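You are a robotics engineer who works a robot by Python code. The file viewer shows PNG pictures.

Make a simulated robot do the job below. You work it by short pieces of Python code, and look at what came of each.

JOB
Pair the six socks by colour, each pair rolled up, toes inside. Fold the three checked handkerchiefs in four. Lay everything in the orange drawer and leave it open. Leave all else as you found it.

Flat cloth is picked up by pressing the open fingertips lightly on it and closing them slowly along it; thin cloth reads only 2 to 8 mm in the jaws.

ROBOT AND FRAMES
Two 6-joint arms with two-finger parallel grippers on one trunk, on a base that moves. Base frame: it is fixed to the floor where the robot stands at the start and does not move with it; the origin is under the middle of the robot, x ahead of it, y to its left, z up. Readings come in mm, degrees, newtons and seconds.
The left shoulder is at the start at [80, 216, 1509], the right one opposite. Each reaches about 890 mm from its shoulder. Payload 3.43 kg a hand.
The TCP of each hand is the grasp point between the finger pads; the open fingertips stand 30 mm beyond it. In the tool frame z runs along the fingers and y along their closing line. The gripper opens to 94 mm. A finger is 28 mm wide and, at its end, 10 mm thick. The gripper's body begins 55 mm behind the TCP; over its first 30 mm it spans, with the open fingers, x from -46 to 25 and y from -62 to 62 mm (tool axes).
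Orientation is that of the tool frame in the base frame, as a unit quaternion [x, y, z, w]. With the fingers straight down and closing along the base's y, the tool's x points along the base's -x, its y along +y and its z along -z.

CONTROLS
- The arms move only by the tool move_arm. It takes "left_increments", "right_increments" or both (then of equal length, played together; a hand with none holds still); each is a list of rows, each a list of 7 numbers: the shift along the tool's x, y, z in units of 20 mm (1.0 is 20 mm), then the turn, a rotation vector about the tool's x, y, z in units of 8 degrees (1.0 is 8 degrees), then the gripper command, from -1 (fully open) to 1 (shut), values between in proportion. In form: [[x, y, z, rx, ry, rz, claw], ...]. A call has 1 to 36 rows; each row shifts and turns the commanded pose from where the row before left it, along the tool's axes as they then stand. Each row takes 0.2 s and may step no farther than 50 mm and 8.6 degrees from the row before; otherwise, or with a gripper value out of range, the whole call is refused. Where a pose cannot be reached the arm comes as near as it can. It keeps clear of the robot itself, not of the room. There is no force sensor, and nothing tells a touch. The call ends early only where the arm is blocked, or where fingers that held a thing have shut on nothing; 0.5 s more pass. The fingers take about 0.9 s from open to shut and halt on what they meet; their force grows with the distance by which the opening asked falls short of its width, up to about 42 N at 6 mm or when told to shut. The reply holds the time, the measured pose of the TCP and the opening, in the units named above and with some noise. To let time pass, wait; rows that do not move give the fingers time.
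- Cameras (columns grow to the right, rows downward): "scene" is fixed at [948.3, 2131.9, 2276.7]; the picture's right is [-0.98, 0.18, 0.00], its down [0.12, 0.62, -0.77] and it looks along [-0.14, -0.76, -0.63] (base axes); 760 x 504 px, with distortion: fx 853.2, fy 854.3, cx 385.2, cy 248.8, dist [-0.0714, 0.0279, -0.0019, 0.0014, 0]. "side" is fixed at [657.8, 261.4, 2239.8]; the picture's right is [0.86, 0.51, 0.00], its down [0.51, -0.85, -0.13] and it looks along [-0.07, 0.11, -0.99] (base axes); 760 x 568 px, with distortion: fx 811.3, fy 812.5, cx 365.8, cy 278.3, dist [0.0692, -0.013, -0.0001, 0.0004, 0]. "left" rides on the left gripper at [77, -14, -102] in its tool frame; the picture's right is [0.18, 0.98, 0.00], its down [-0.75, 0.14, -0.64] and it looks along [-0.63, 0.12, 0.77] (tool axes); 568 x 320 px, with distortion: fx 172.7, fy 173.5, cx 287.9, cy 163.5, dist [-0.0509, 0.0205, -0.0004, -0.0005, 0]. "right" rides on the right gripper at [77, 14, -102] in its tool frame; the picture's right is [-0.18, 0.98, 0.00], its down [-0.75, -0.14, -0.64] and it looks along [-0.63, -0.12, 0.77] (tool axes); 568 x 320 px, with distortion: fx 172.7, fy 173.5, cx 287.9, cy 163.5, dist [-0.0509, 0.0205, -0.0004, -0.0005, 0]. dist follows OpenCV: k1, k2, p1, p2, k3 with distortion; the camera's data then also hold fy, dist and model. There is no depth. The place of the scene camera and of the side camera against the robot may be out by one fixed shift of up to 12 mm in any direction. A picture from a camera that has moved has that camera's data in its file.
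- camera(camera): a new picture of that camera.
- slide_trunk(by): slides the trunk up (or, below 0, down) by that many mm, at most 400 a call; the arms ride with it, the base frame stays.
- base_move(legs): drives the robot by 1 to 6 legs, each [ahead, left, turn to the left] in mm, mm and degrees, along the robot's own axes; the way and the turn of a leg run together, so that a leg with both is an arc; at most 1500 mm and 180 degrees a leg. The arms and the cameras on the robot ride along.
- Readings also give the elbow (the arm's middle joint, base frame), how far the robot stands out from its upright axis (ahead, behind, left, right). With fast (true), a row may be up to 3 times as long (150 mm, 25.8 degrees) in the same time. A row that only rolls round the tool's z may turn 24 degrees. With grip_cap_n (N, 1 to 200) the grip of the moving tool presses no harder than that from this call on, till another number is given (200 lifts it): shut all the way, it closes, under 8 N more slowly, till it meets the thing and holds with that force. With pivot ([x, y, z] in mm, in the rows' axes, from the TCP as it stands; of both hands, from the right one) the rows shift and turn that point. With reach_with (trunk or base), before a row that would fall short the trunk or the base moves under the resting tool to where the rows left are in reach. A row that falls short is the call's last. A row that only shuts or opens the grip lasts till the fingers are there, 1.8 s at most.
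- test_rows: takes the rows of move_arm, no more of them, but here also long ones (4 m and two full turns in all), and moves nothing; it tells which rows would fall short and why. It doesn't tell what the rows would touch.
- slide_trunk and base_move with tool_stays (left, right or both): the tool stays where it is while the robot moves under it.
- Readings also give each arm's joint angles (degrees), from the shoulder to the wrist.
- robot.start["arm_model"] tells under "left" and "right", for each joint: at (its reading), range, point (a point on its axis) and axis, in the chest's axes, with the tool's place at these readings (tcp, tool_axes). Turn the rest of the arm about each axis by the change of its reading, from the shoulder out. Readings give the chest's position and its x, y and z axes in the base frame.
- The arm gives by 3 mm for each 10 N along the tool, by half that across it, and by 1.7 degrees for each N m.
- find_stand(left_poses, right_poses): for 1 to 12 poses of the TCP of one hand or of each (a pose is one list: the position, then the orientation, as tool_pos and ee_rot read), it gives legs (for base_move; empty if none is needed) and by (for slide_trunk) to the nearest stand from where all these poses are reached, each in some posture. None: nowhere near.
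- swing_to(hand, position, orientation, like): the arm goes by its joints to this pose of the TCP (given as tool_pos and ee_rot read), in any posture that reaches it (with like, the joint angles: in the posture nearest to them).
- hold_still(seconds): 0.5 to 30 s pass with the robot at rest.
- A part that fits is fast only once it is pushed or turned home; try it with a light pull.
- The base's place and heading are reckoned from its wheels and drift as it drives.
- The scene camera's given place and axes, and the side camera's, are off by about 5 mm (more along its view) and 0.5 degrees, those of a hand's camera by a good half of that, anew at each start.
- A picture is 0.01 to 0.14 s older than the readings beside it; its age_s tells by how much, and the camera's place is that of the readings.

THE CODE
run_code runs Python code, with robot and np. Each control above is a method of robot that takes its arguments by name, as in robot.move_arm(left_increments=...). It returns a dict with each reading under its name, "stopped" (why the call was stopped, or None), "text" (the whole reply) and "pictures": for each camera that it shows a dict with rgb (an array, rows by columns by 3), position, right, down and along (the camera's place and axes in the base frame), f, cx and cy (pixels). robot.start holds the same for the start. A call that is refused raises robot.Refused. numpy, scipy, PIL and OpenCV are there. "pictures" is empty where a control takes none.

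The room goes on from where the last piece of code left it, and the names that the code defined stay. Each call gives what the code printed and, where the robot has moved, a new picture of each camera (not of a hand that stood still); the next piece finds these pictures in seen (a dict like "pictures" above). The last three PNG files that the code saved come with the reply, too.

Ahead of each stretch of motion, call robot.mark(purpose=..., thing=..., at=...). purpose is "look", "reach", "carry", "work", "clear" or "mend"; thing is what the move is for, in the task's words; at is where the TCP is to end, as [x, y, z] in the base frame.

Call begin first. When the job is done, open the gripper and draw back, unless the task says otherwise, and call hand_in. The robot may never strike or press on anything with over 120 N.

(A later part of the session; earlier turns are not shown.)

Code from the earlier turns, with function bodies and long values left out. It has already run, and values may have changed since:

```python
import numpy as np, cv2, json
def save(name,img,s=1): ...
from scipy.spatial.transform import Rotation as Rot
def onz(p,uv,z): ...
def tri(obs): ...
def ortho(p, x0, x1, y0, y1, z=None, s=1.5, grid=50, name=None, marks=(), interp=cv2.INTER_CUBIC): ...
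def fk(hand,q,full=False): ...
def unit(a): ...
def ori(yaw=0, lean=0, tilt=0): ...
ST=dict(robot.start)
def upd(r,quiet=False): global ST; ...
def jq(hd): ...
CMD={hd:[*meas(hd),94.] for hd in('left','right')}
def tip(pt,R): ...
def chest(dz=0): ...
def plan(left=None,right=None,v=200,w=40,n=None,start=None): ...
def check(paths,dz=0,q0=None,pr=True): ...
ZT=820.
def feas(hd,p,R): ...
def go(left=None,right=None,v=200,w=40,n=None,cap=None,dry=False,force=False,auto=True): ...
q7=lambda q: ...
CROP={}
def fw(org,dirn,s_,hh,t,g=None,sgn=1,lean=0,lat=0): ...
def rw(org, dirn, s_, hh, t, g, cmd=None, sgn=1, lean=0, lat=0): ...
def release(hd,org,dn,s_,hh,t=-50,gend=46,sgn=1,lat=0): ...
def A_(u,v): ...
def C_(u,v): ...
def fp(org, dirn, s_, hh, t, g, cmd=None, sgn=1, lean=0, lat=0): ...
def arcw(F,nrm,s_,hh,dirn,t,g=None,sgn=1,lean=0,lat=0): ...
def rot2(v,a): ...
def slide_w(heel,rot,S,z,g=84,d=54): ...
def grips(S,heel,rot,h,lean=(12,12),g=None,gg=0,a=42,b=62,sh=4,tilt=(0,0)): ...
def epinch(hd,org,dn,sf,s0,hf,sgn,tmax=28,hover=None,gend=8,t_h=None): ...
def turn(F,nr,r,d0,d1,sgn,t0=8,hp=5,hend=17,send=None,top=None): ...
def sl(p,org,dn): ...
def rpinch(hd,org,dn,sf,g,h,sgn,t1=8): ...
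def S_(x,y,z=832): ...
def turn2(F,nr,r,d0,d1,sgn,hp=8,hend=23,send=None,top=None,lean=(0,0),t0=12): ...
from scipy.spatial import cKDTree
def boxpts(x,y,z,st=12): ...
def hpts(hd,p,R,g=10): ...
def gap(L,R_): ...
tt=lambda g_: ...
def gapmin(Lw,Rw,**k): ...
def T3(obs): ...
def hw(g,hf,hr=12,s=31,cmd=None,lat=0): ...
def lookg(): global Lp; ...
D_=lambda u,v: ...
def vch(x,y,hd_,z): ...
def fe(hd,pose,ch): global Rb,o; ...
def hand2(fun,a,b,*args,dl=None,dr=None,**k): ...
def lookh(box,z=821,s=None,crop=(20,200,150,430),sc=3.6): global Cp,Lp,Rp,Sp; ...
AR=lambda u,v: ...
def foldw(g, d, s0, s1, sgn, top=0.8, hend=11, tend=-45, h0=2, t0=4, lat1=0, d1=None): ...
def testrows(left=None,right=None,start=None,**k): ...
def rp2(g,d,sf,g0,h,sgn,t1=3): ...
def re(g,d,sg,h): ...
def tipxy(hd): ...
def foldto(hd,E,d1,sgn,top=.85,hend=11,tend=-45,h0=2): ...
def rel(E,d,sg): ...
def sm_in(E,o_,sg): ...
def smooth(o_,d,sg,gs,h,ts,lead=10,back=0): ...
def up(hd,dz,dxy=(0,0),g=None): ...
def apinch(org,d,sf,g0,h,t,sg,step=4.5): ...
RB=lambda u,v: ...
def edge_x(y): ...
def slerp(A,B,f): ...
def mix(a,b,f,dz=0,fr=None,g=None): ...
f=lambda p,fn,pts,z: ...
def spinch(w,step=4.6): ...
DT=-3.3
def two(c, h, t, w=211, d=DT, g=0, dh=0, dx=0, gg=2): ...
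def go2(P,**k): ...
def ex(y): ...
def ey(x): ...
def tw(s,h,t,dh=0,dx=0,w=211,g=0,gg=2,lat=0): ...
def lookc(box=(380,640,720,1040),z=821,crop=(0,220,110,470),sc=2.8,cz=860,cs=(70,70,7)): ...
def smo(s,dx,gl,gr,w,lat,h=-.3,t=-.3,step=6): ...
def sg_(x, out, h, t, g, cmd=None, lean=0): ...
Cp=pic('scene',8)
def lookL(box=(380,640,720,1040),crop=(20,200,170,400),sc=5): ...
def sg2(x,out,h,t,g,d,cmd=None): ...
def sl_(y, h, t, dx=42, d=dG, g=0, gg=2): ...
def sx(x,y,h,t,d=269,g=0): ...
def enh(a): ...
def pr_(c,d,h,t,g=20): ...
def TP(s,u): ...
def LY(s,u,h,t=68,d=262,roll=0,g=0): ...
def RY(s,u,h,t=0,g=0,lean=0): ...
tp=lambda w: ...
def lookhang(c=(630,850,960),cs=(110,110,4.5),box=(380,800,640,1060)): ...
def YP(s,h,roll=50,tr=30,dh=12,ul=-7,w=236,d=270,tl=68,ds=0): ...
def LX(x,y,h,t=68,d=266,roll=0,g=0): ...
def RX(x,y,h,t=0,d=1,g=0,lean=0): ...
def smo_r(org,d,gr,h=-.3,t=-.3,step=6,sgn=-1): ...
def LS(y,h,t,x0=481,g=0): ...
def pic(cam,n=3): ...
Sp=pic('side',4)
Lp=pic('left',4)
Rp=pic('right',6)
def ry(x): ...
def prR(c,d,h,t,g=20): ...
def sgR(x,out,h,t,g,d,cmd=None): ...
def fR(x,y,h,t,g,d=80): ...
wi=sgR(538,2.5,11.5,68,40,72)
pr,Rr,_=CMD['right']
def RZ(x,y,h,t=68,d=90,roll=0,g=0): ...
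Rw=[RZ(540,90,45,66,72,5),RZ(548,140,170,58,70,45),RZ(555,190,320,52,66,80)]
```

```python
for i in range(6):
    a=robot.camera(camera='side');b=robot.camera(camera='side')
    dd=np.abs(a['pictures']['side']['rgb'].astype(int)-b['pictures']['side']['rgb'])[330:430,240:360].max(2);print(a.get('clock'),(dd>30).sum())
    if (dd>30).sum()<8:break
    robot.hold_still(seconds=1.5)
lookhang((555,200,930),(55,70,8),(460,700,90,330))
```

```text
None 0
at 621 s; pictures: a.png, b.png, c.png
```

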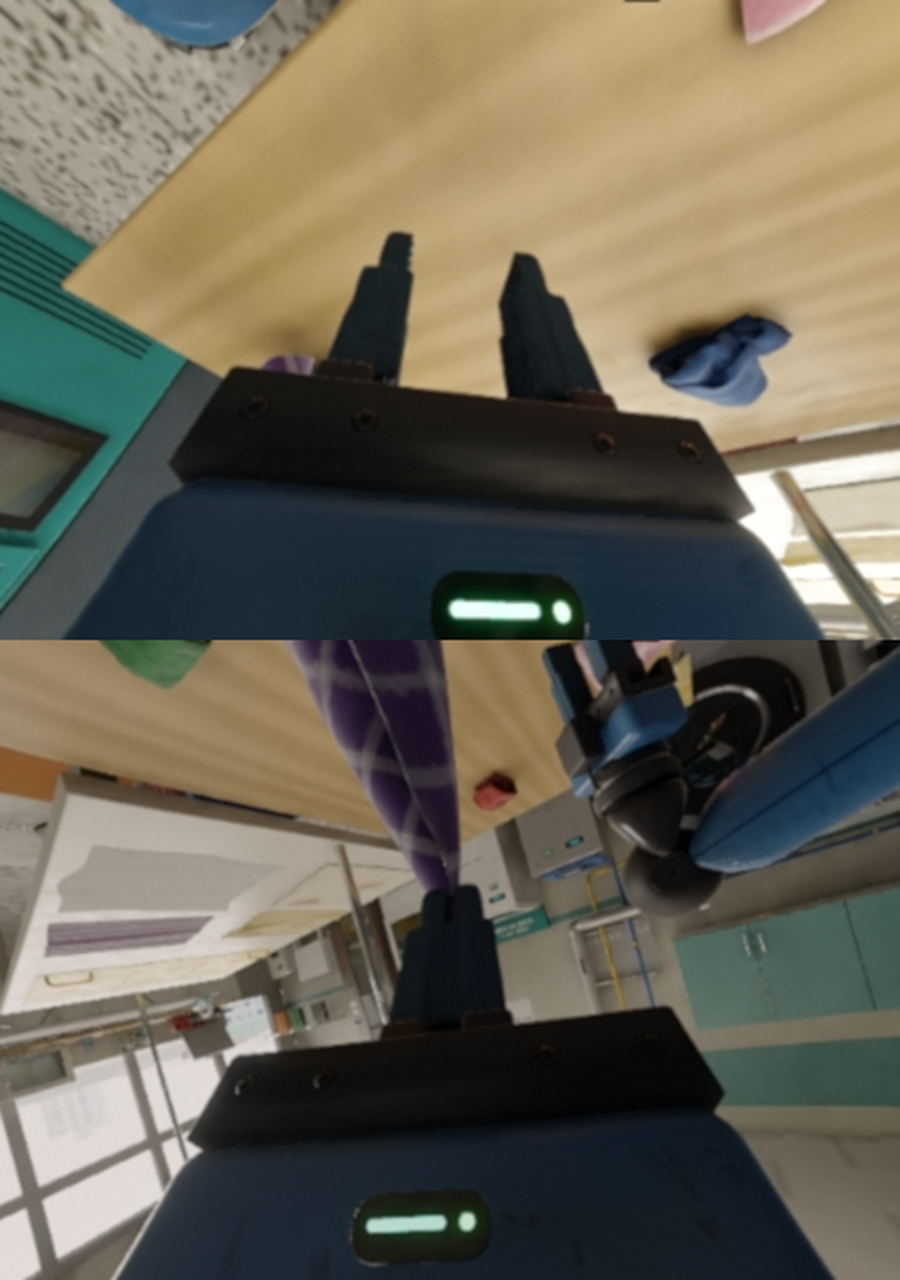

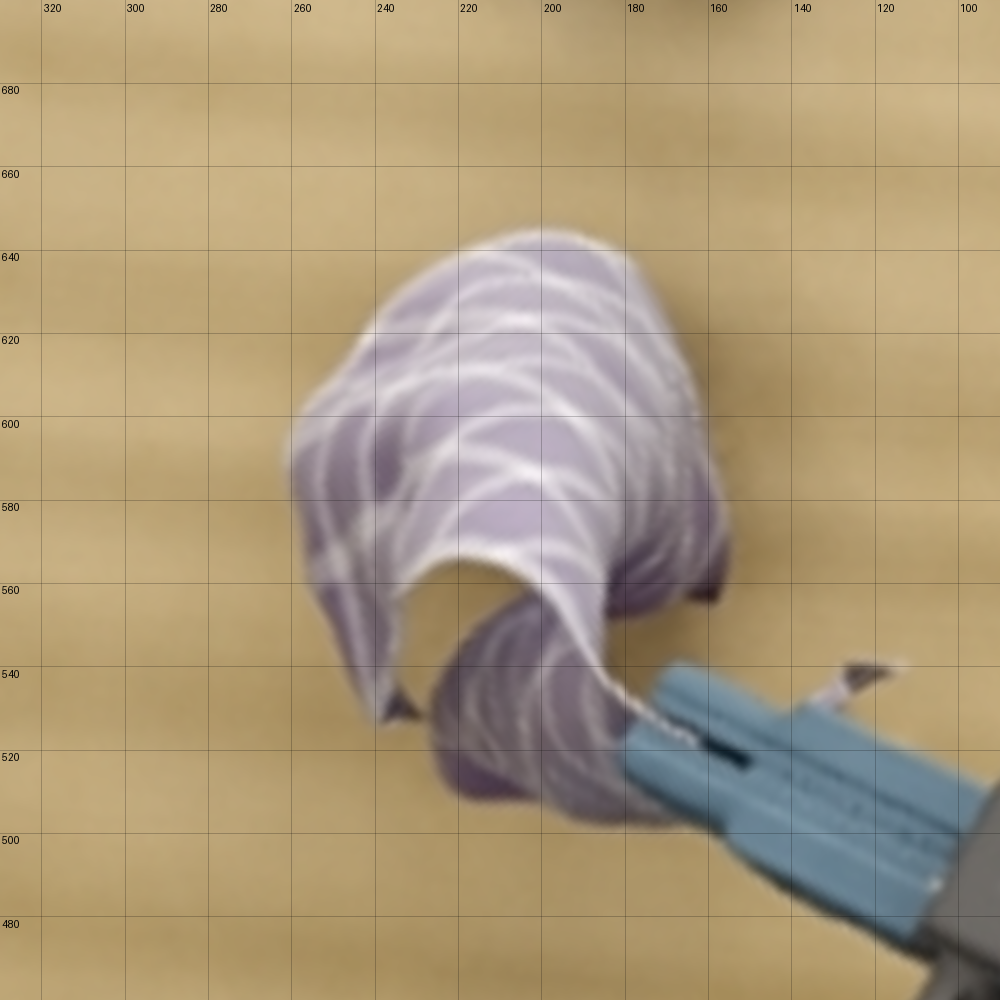

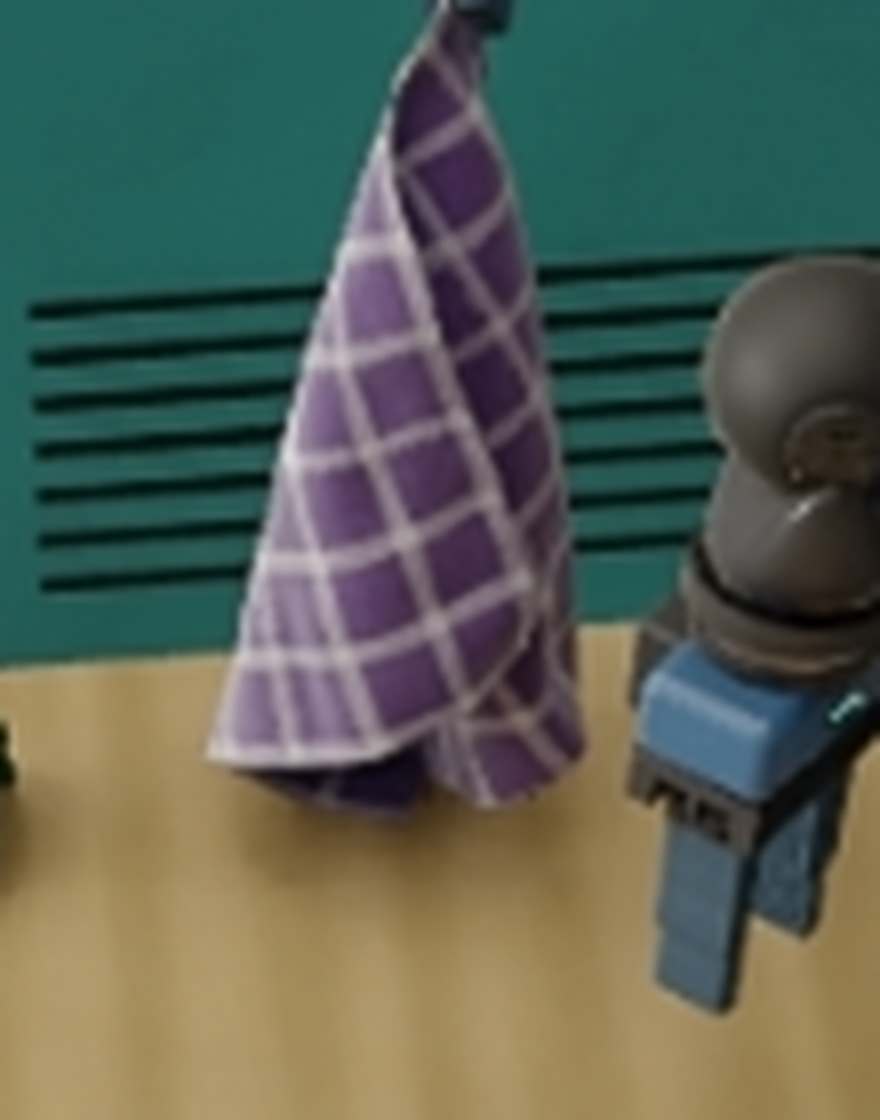

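```python
for nm,a,b in[('W',(528,228),(527,638)),('s7',(527,238.5),(529,578)),('s6',(540,235),(492,495)),('s5',(553,234),(466,412)),('b1',(558,254),(462,712)),('b2',(593,261),(378,750)),('b3',(618,243),(295,760))]:
    print(nm,tri([(Sp,S_(*a,821)),(Cp,C_(*b))]))
print(tp(CMD['right']))
```

```text
W (array([535.5, 230. , 917.2]), [np.float64(1.4), np.float64(1.4)])
s7 (array([537.4, 240.2, 949.4]), [np.float64(1.5), np.float64(1.5)])
s6 (array([551.2, 237.7, 983.4]), [np.float64(2.5), np.float64(2.5)])
s5 (array([ 562.9,  237.7, 1018.1]), [np.float64(4.9), np.float64(4.9)])
b1 (array([562.9, 254.2, 906.6]), [np.float64(1.2), np.float64(1.2)])
b2 (array([594.6, 261. , 899.6]), [np.float64(2.1), np.float64(2.1)])
b3 (array([619.2, 243.7, 886.4]), [np.float64(0.8), np.float64(0.8)])
[ 555.  190. 1140.]
at 621 s; pictures: none, as the robot has not moved
```

```python
print(ST['right_elbow'],ST['left_elbow'])
RW=ori(18,66,0);TW=np.array([549,245.5,925.6])
def LW(back,g=32,off=(0,0,0)): return (tip(TW+np.array(off)-back*RW[:,2],RW),RW,g)
l0=tuple(CMD['left']);L=[(np.array([462.,300,958]),slerp(l0[1],RW,.62),34),LW(52)]
paths,_=plan(L,None,n=[6,4])
print([tp(p).round().tolist() for p in paths['left']])
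o,Rb=chest()
def armpts(hd,q):
    J=fk(hd,q,True)[2];P=np.array([Rb@j+o for j in J]);return np.vstack([np.linspace(P[i],P[i+1],12) for i in range(len(P)-1)])
ok,info=check(paths);AR_=armpts('right',jq('right'))
print([round(cKDTree(AR_).query(np.vstack([armpts('left',q)[14:],p[0][None]]))[0].min()) for q,p in zip(info['left'],paths['left'])])
print([round(gap(p,CMD['right'])) for p in paths['left']])
```

```text
[227.0, 20.0, 1091.0] [174.0, 445.0, 1071.0]
[[503.0, 394.0, 907.0], [501.0, 384.0, 911.0], [496.0, 369.0, 916.0], [491.0, 352.0, 922.0], [486.0, 334.0, 928.0], [483.0, 316.0, 933.0], [483.0, 301.0, 936.0], [486.0, 285.0, 939.0], [491.0, 266.0, 941.0], [497.0, 248.0, 943.0], [502.0, 235.0, 945.0], [504.0, 231.0, 947.0]]
left rows 12 err 0.1@5 qmin [-55. -16.  95. -65. -98. -33.] qmax [ -3.  -1. 121.   4. -69.  82.] dq 14.0 elbowz 1068
[361, 356, 348, 339, 324, 298, 274, 249, 221, 194, 173, 162]
[169, 166, 161, 157, 153, 149, 146, 142, 137, 126, 116, 114]
at 621 s; pictures: none, as the robot has not moved
```

```python
robot.mark(purpose='reach',thing='purple checked handkerchief',at=L[-1][0].round().tolist())
go(left=L,n=[6,4])
lookhang((555,200,930),(55,70,8),(460,700,90,330))
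save('a.png',enh(Lp['rgb'][10:200,170:420]),4.6);CROP['a']=(170,10,4.6)
```

```text
left rows 12 err 0.1@5 qmin [-55. -16.  95. -65. -98. -33.] qmax [ -3.  -1. 121.   4. -69.  82.] dq 14.0 elbowz 1068
  left t 624.4 [478.2 224.1 959.4] dev [0.4 1.7 0.4] rot 0.1 open 30.8 q [-55.  -3.  95. -65. -78.  82.] chest z 1431.6
at 624 s; pictures: scene, left, side, b.png, c.png, a.png
```

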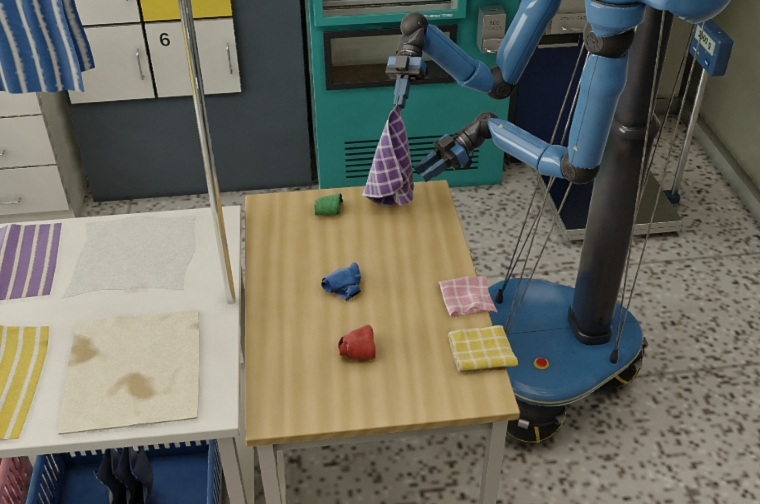

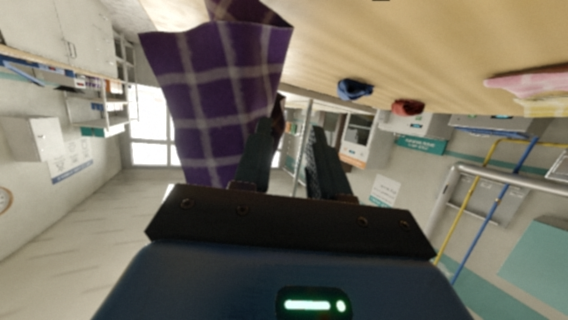

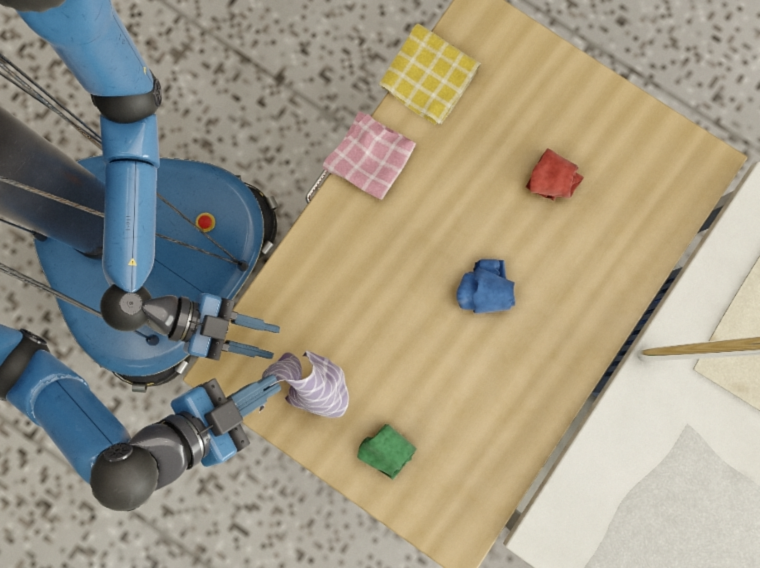

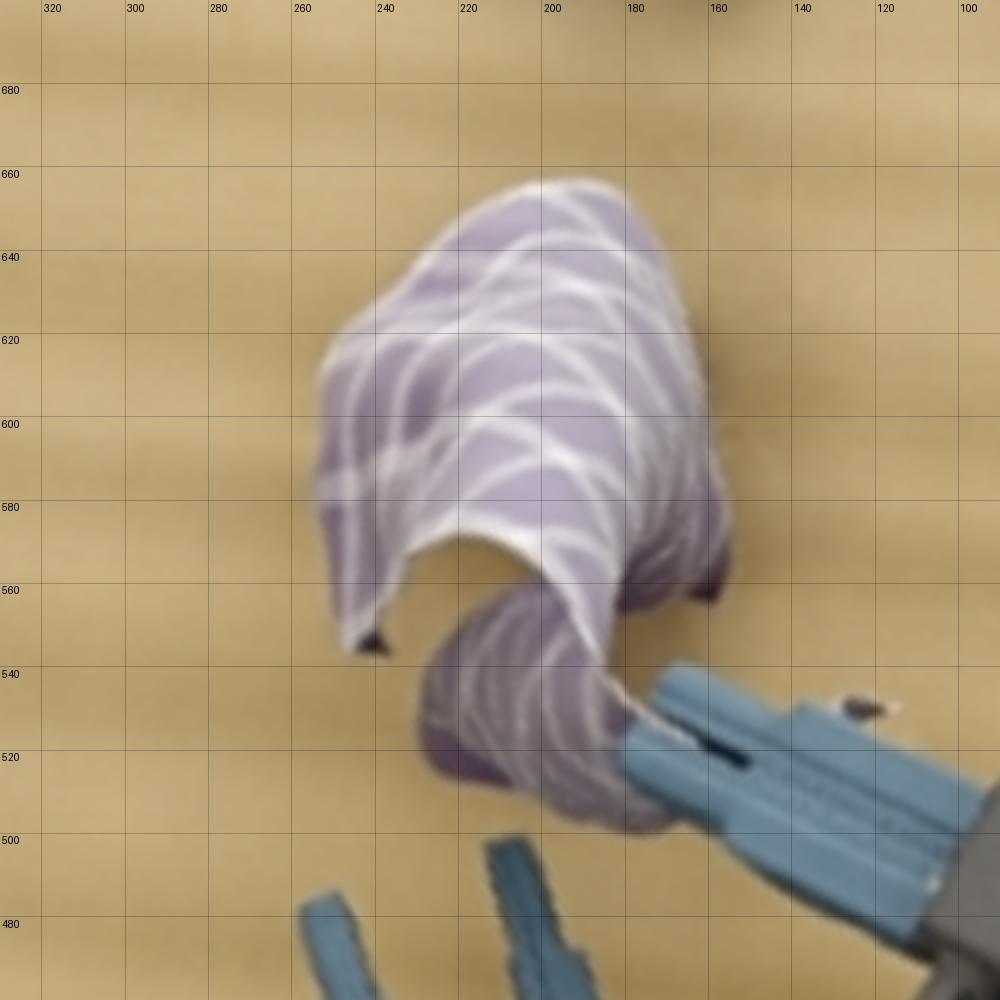

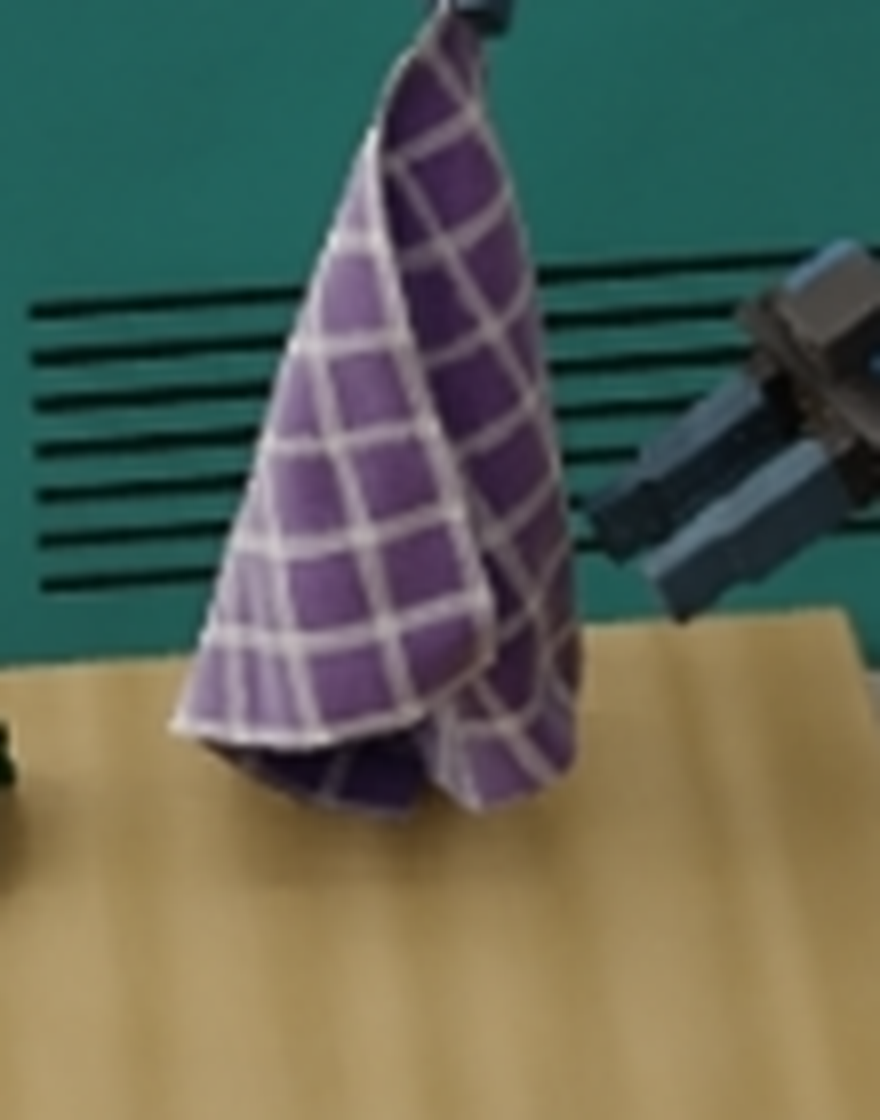

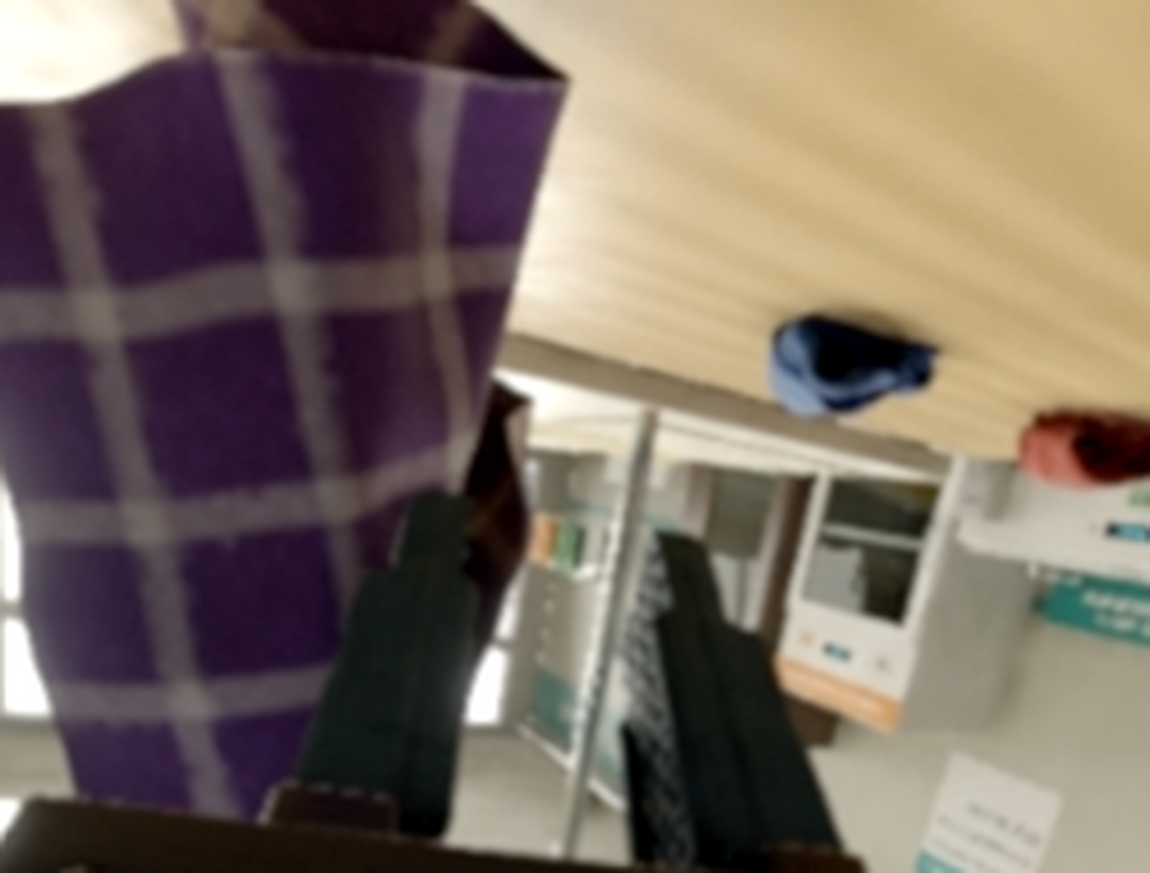

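```python
ims=[]
for i in range(8):
    robot.hold_still(seconds=.5+.13*i)
    p=pic('side',1);ims.append(ortho(p,490,670,140,280,z=821,s=1.9))
save('b.png',np.vstack([np.hstack(ims[:4]),np.hstack(ims[4:])]))
```

```text
at 635 s; pictures: scene, side, b.png
```

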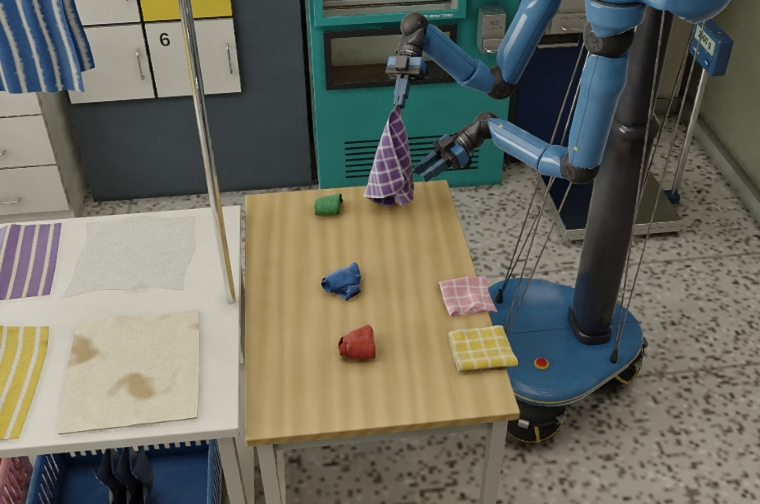

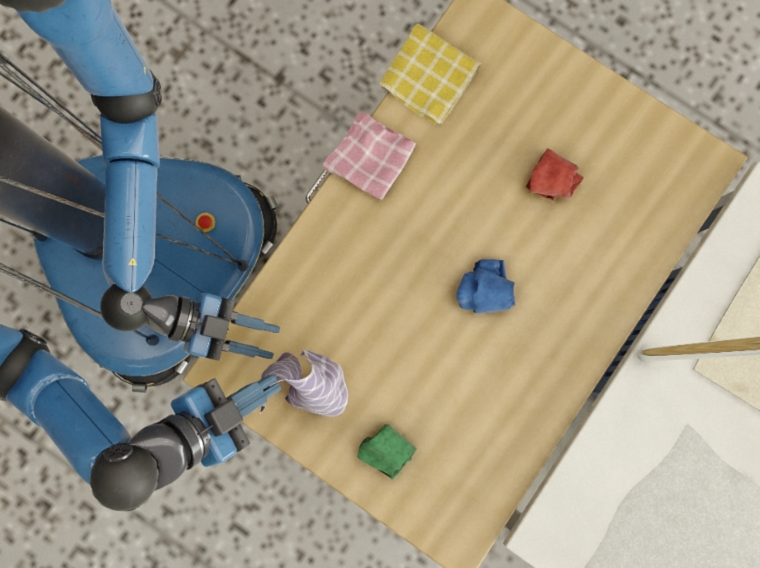

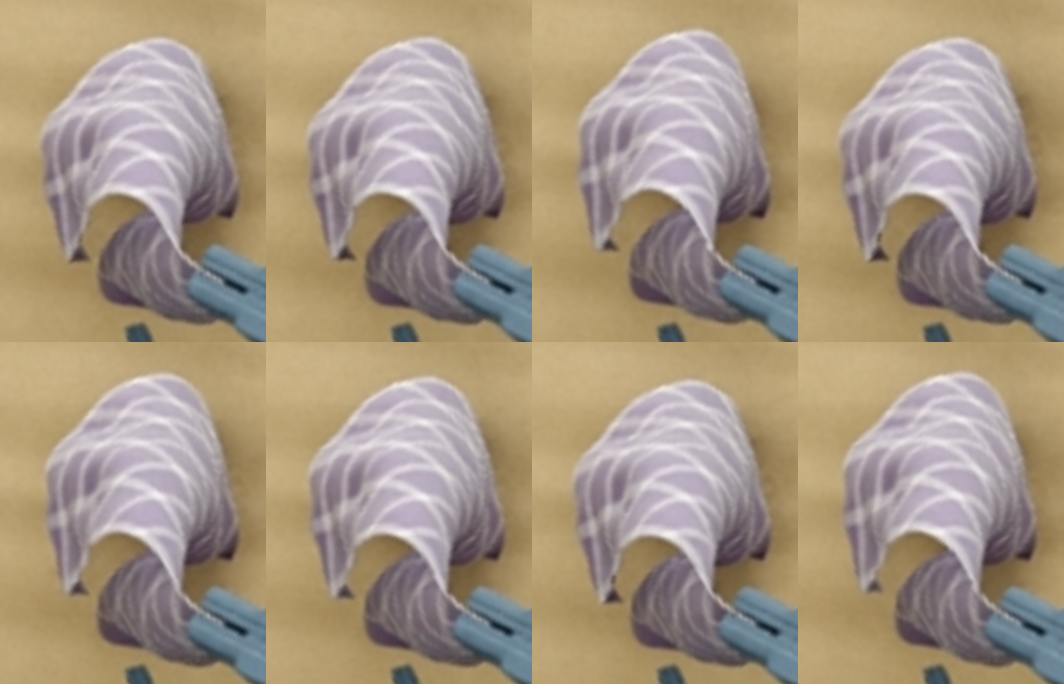

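```python
TW=np.array([560,250,925.]);L=[LW(30,31,(0,1,0)),LW(0,31)]
robot.mark(purpose='reach',thing='purple checked handkerchief',at=L[-1][0].round().tolist())
go(left=L,n=[2,2])
lookhang((555,220,920),(45,50,10),(470,670,130,330))
save('a.png',enh(Lp['rgb'][10:200,170:420]),4.6);CROP['a']=(170,10,4.6)
```

```text
left rows 4 err 0.3@0 qmin [-53.  -3.  87. -65. -76.  82.] qmax [-46.   0.  94. -65. -68.  82.] dq 3.0 elbowz 1068
  left t 636.6 [534.7 243.6 937.8] dev [0.8 2.1 0.6] rot 0.0 open 30.8 q [-46.   0.  88. -65. -68.  82.] chest z 1431.6
at 638 s; pictures: scene, left, side, b.png, c.png, a.png
```

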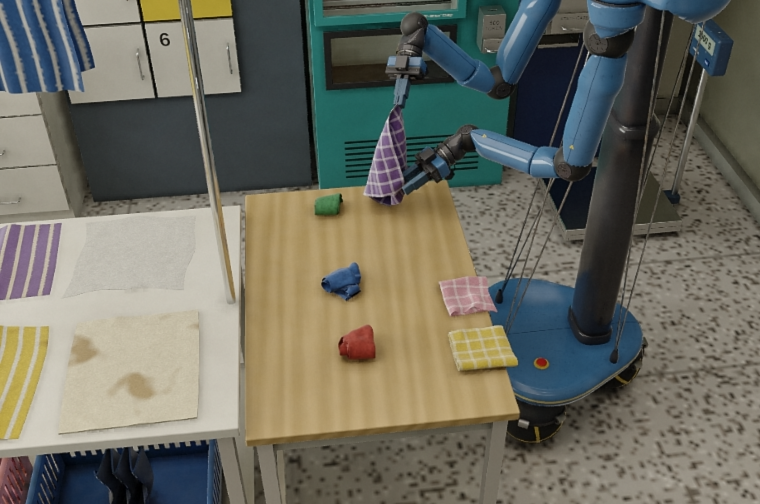

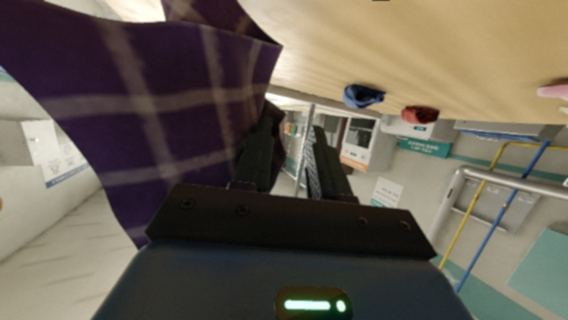

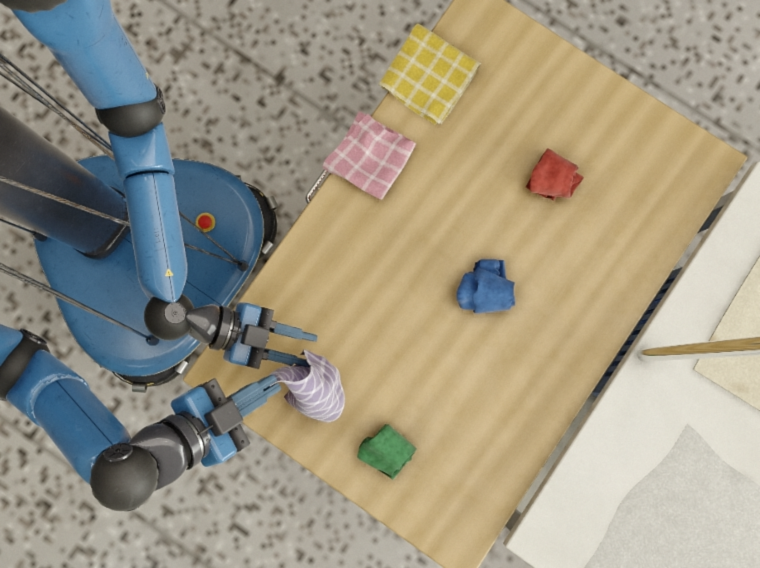

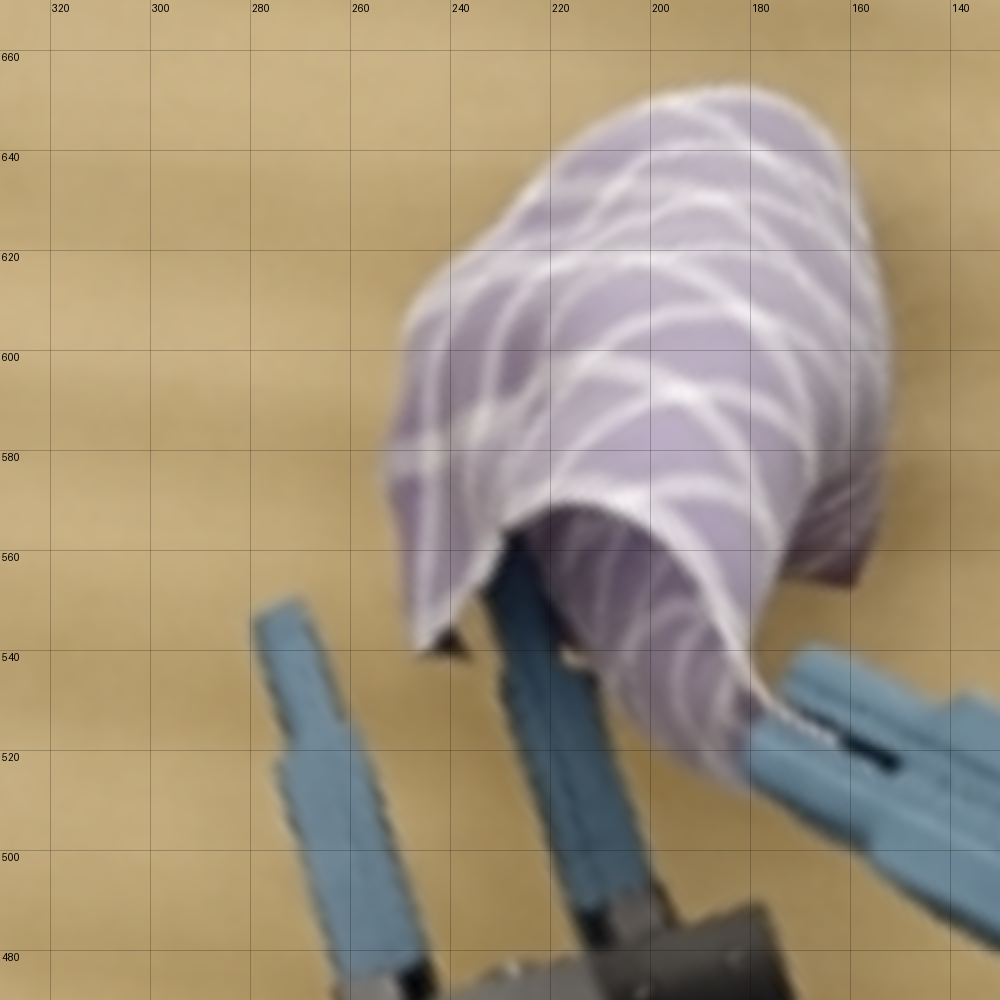

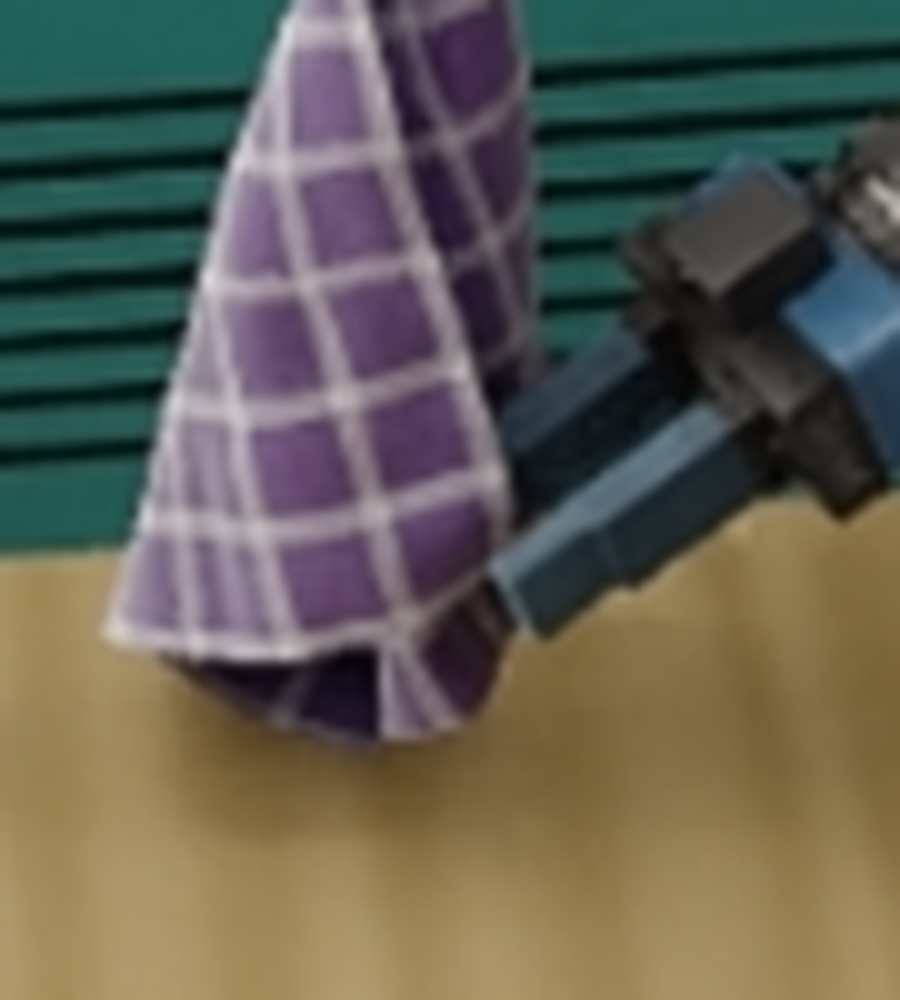

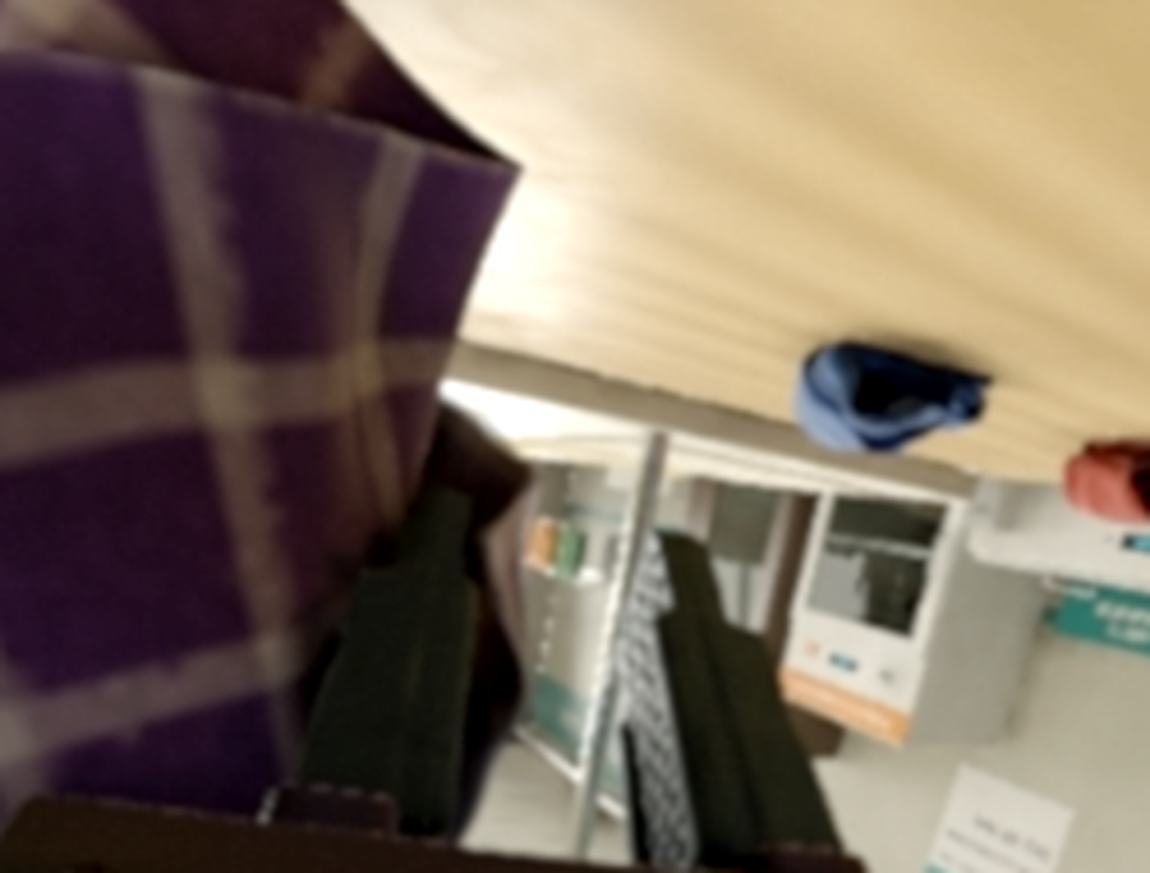

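```python
w=LW(-5,31,(0,-1,0))
robot.mark(purpose='reach',thing='purple checked handkerchief',at=w[0].round().tolist())
go(left=[w,(w[0],w[1],14),(w[0],w[1],0)],n=[1,1,1],auto=False)
lookhang((555,220,920),(45,50,10),(470,670,130,330))
save('a.png',enh(Lp['rgb'][10:200,170:420]),4.6);CROP['a']=(170,10,4.6)
```

```text
left rows 3 err 0.0@0 qmin [-45.   1.  87. -65. -67.  82.] qmax [-45.   1.  87. -65. -67.  82.] dq 0.0 elbowz 1070
  left t 642.1 [539.3 243.9 936.2] dev [1. 2. 1.] rot 0.0 open 5.1 q [-45.   1.  87. -65. -67.  82.] chest z 1431.6
at 647 s; pictures: scene, left, side, b.png, c.png, a.png
```

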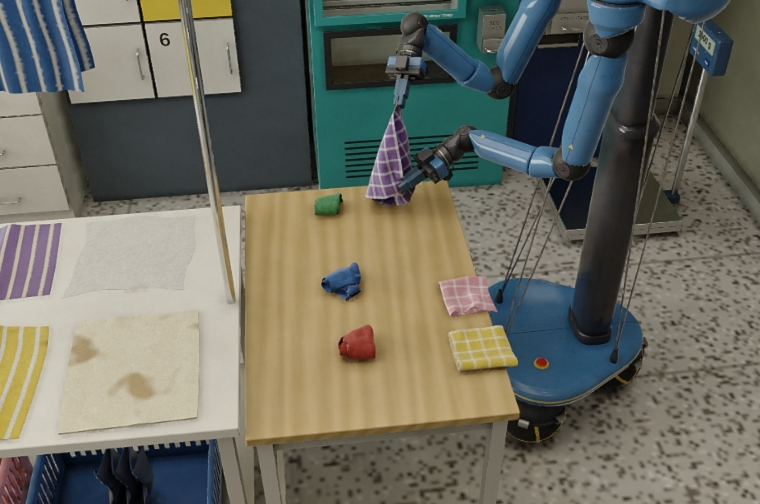

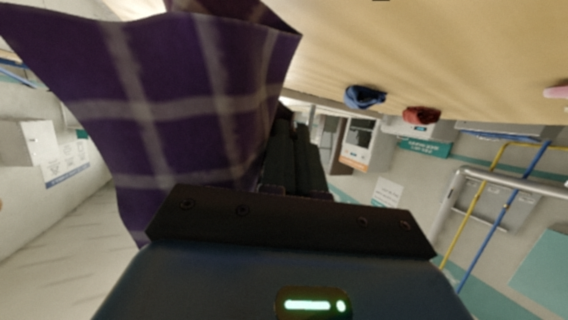

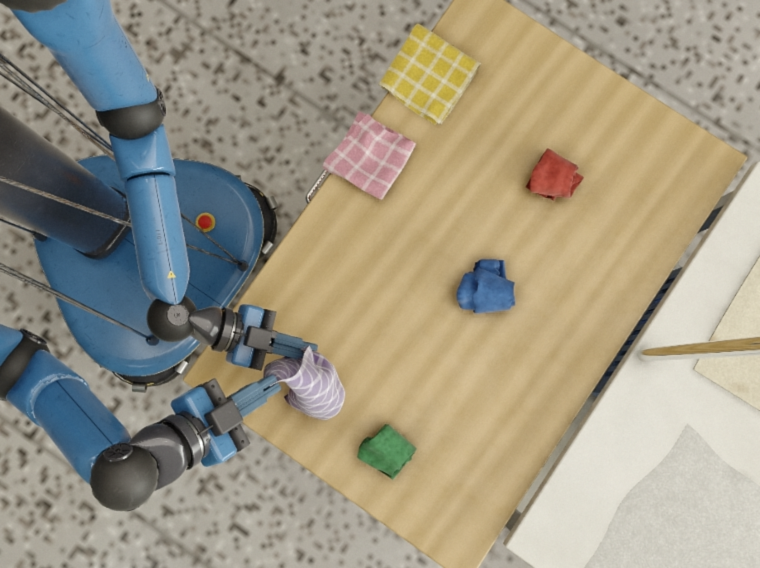

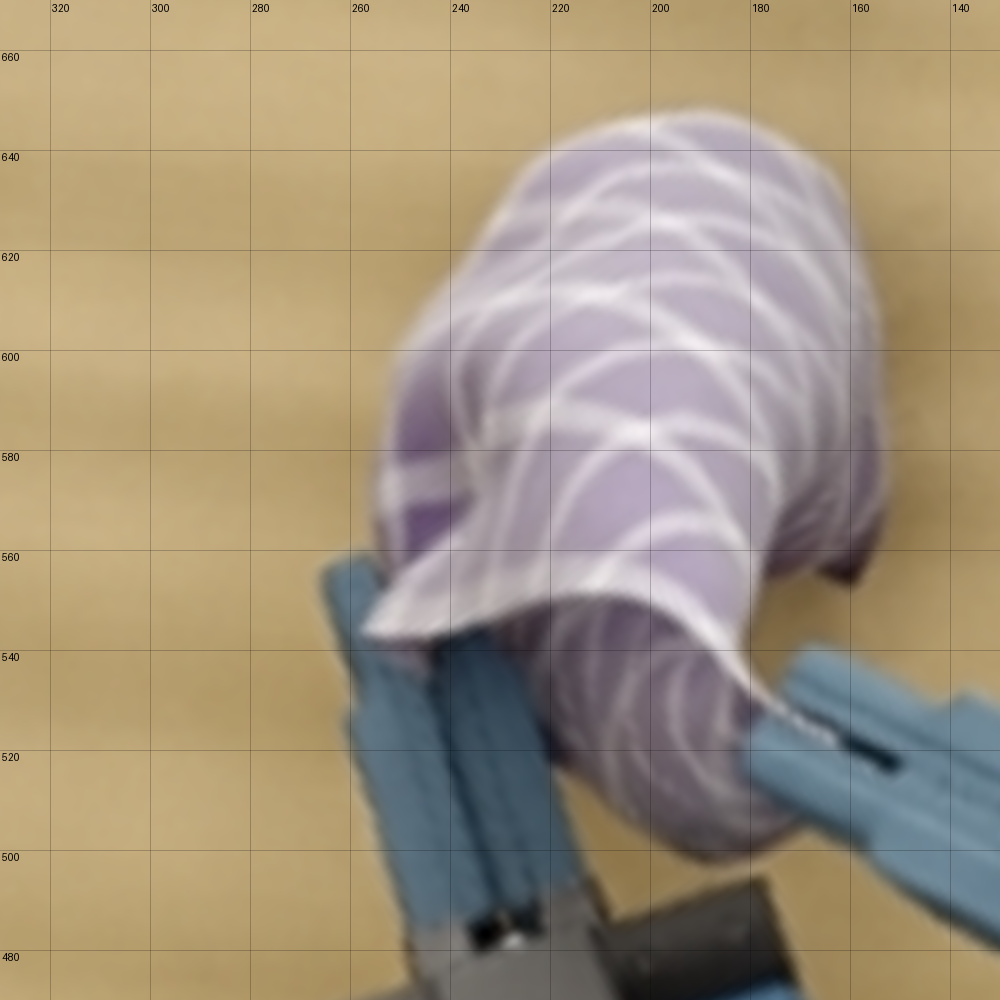

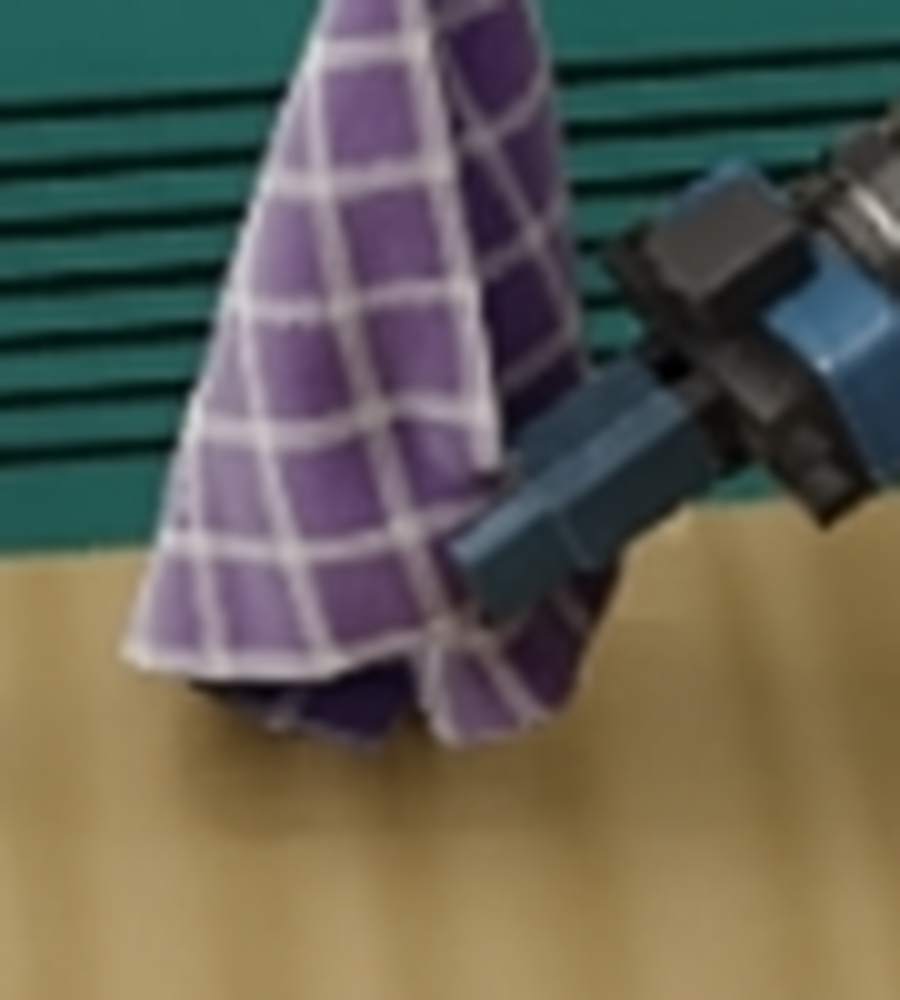

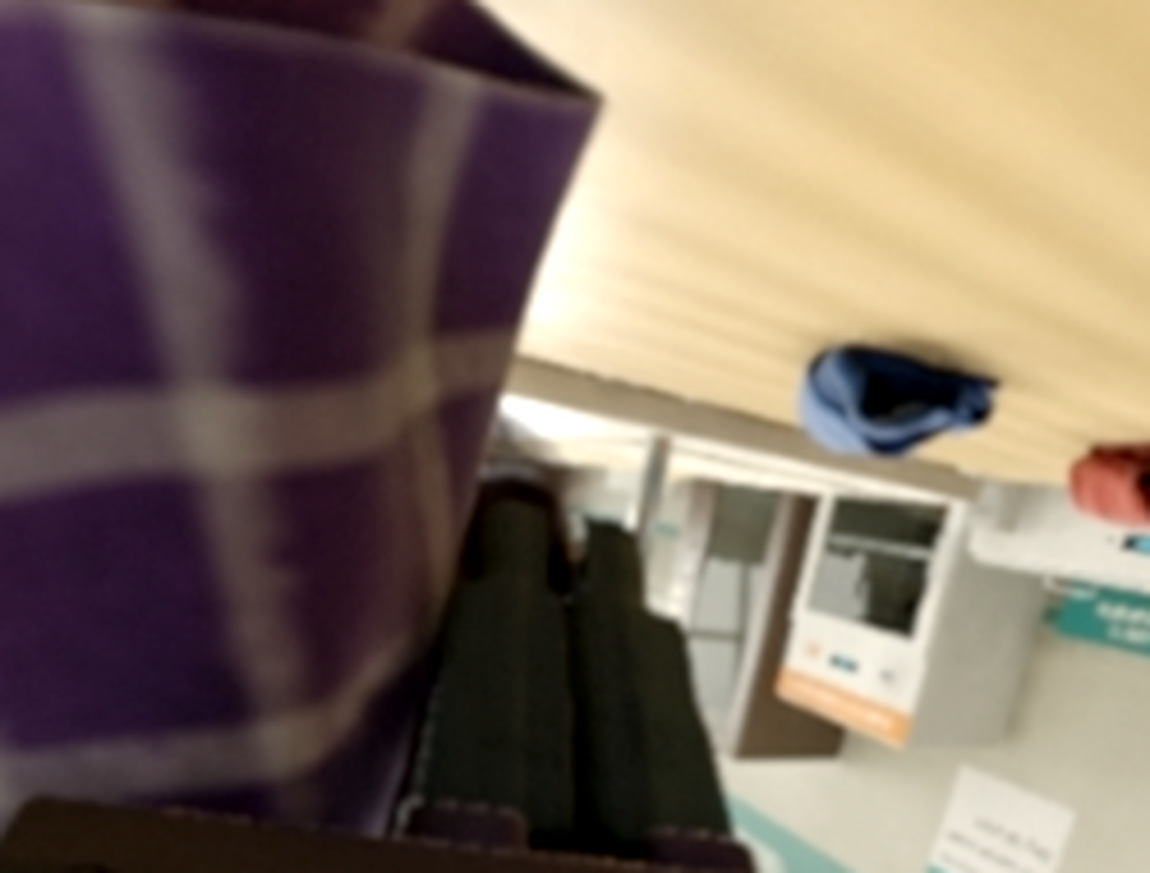

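```python
r=robot.hold_still(seconds=.5);upd(r)
def TQ(s,u): return np.array([387.6,92])+s*unit(DT)+u*unit(DT+90)   # from the near right corner
def RQ(s,u,h,t=68,d=92,roll=0,g=0): return RZ(*TQ(s,u),h,t,d,roll,g)
def LQ(s,u,h,t=0,g=0,lean=0,d=DT):
    w=fw(TQ(s,u),d,0,h,t,2,1,lean);return (w[0],w[1],g)
o,Rb=chest()
for s,h in[(200,280),(140,226),(35,165),(-45,115),(5,96),(100,15)]:
    print(s,h,'R',[feas('right',*RQ(s,-5,h,68,d,r)[:2])[:2] for d,r in((92,45),(102,0))],'L',[(t,feas('left',*LQ(s,225,h,t)[:2])[:2]) for t in(-20,33)])
```

```text
t 647.3 stopped: None
  left [539.2, 243.9, 936.0] open 4.5 q [-44.9, 0.7, 0.0, 86.9, -64.9, -67.0, 81.9]
  right [545.3, 168.7, 1160.1] open 1.6 q [-3.0, 14.6, 0.0, 119.8, 47.5, -101.5, -31.6]
200 280 R [([15, 29, 78, 73, -114, -36], np.float64(0.1)), ([14, 35, 68, 72, -115, 2], np.float64(29.4))] L [(-20, ([-12, 47, 74, 6, -115, -74], np.float64(126.5))), (33, ([-19, 15, 121, -10, -105, -77], np.float64(0.0)))]
140 226 R [([17, 18, 86, 72, -115, -40], np.float64(0.3)), ([15, 24, 77, 70, -115, -1], np.float64(33.3))] L [(-20, ([-13, 34, 88, 7, -115, -73], np.float64(131.6))), (33, ([-22, 2, 127, -12, -98, -73], np.float64(0.0)))]
35 165 R [([22, 1, 96, 69, -115, -48], np.float64(12.3)), ([19, 7, 90, 68, -115, -7], np.float64(44.8))] L [(-20, ([-16, 15, 106, 8, -115, -68], np.float64(127.5))), (33, ([-32, -18, 134, -16, -87, -62], np.float64(0.2)))]
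-45 115 R [([28, -10, 98, 64, -115, -60], np.float64(21.7)), ([24, -5, 94, 62, -115, -18], np.float64(50.1))] L [(-20, ([-20, 0, 114, 9, -115, -65], np.float64(88.1))), (33, ([-46, -31, 133, -23, -79, -44], np.float64(0.0)))]
5 96 R [([24, -2, 87, 63, -114, -61], np.float64(0.0)), ([21, 3, 81, 61, -115, -21], np.float64(24.6))] L [(-20, ([-18, 7, 102, 7, -115, -69], np.float64(61.9))), (33, ([-36, -25, 126, -19, -74, -54], np.float64(0.1)))]
100 15 R [([19, 21, 41, 59, -99, -80], np.float64(0.0)), ([16, 36, 12, 53, -96, -50], np.float64(0.6))] L [(-20, ([-15, 21, 66, 5, -107, -75], np.float64(0.1))), (33, ([-25, -11, 101, -15, -60, -62], np.float64(0.0)))]
at 648 s; pictures: scene, side
```

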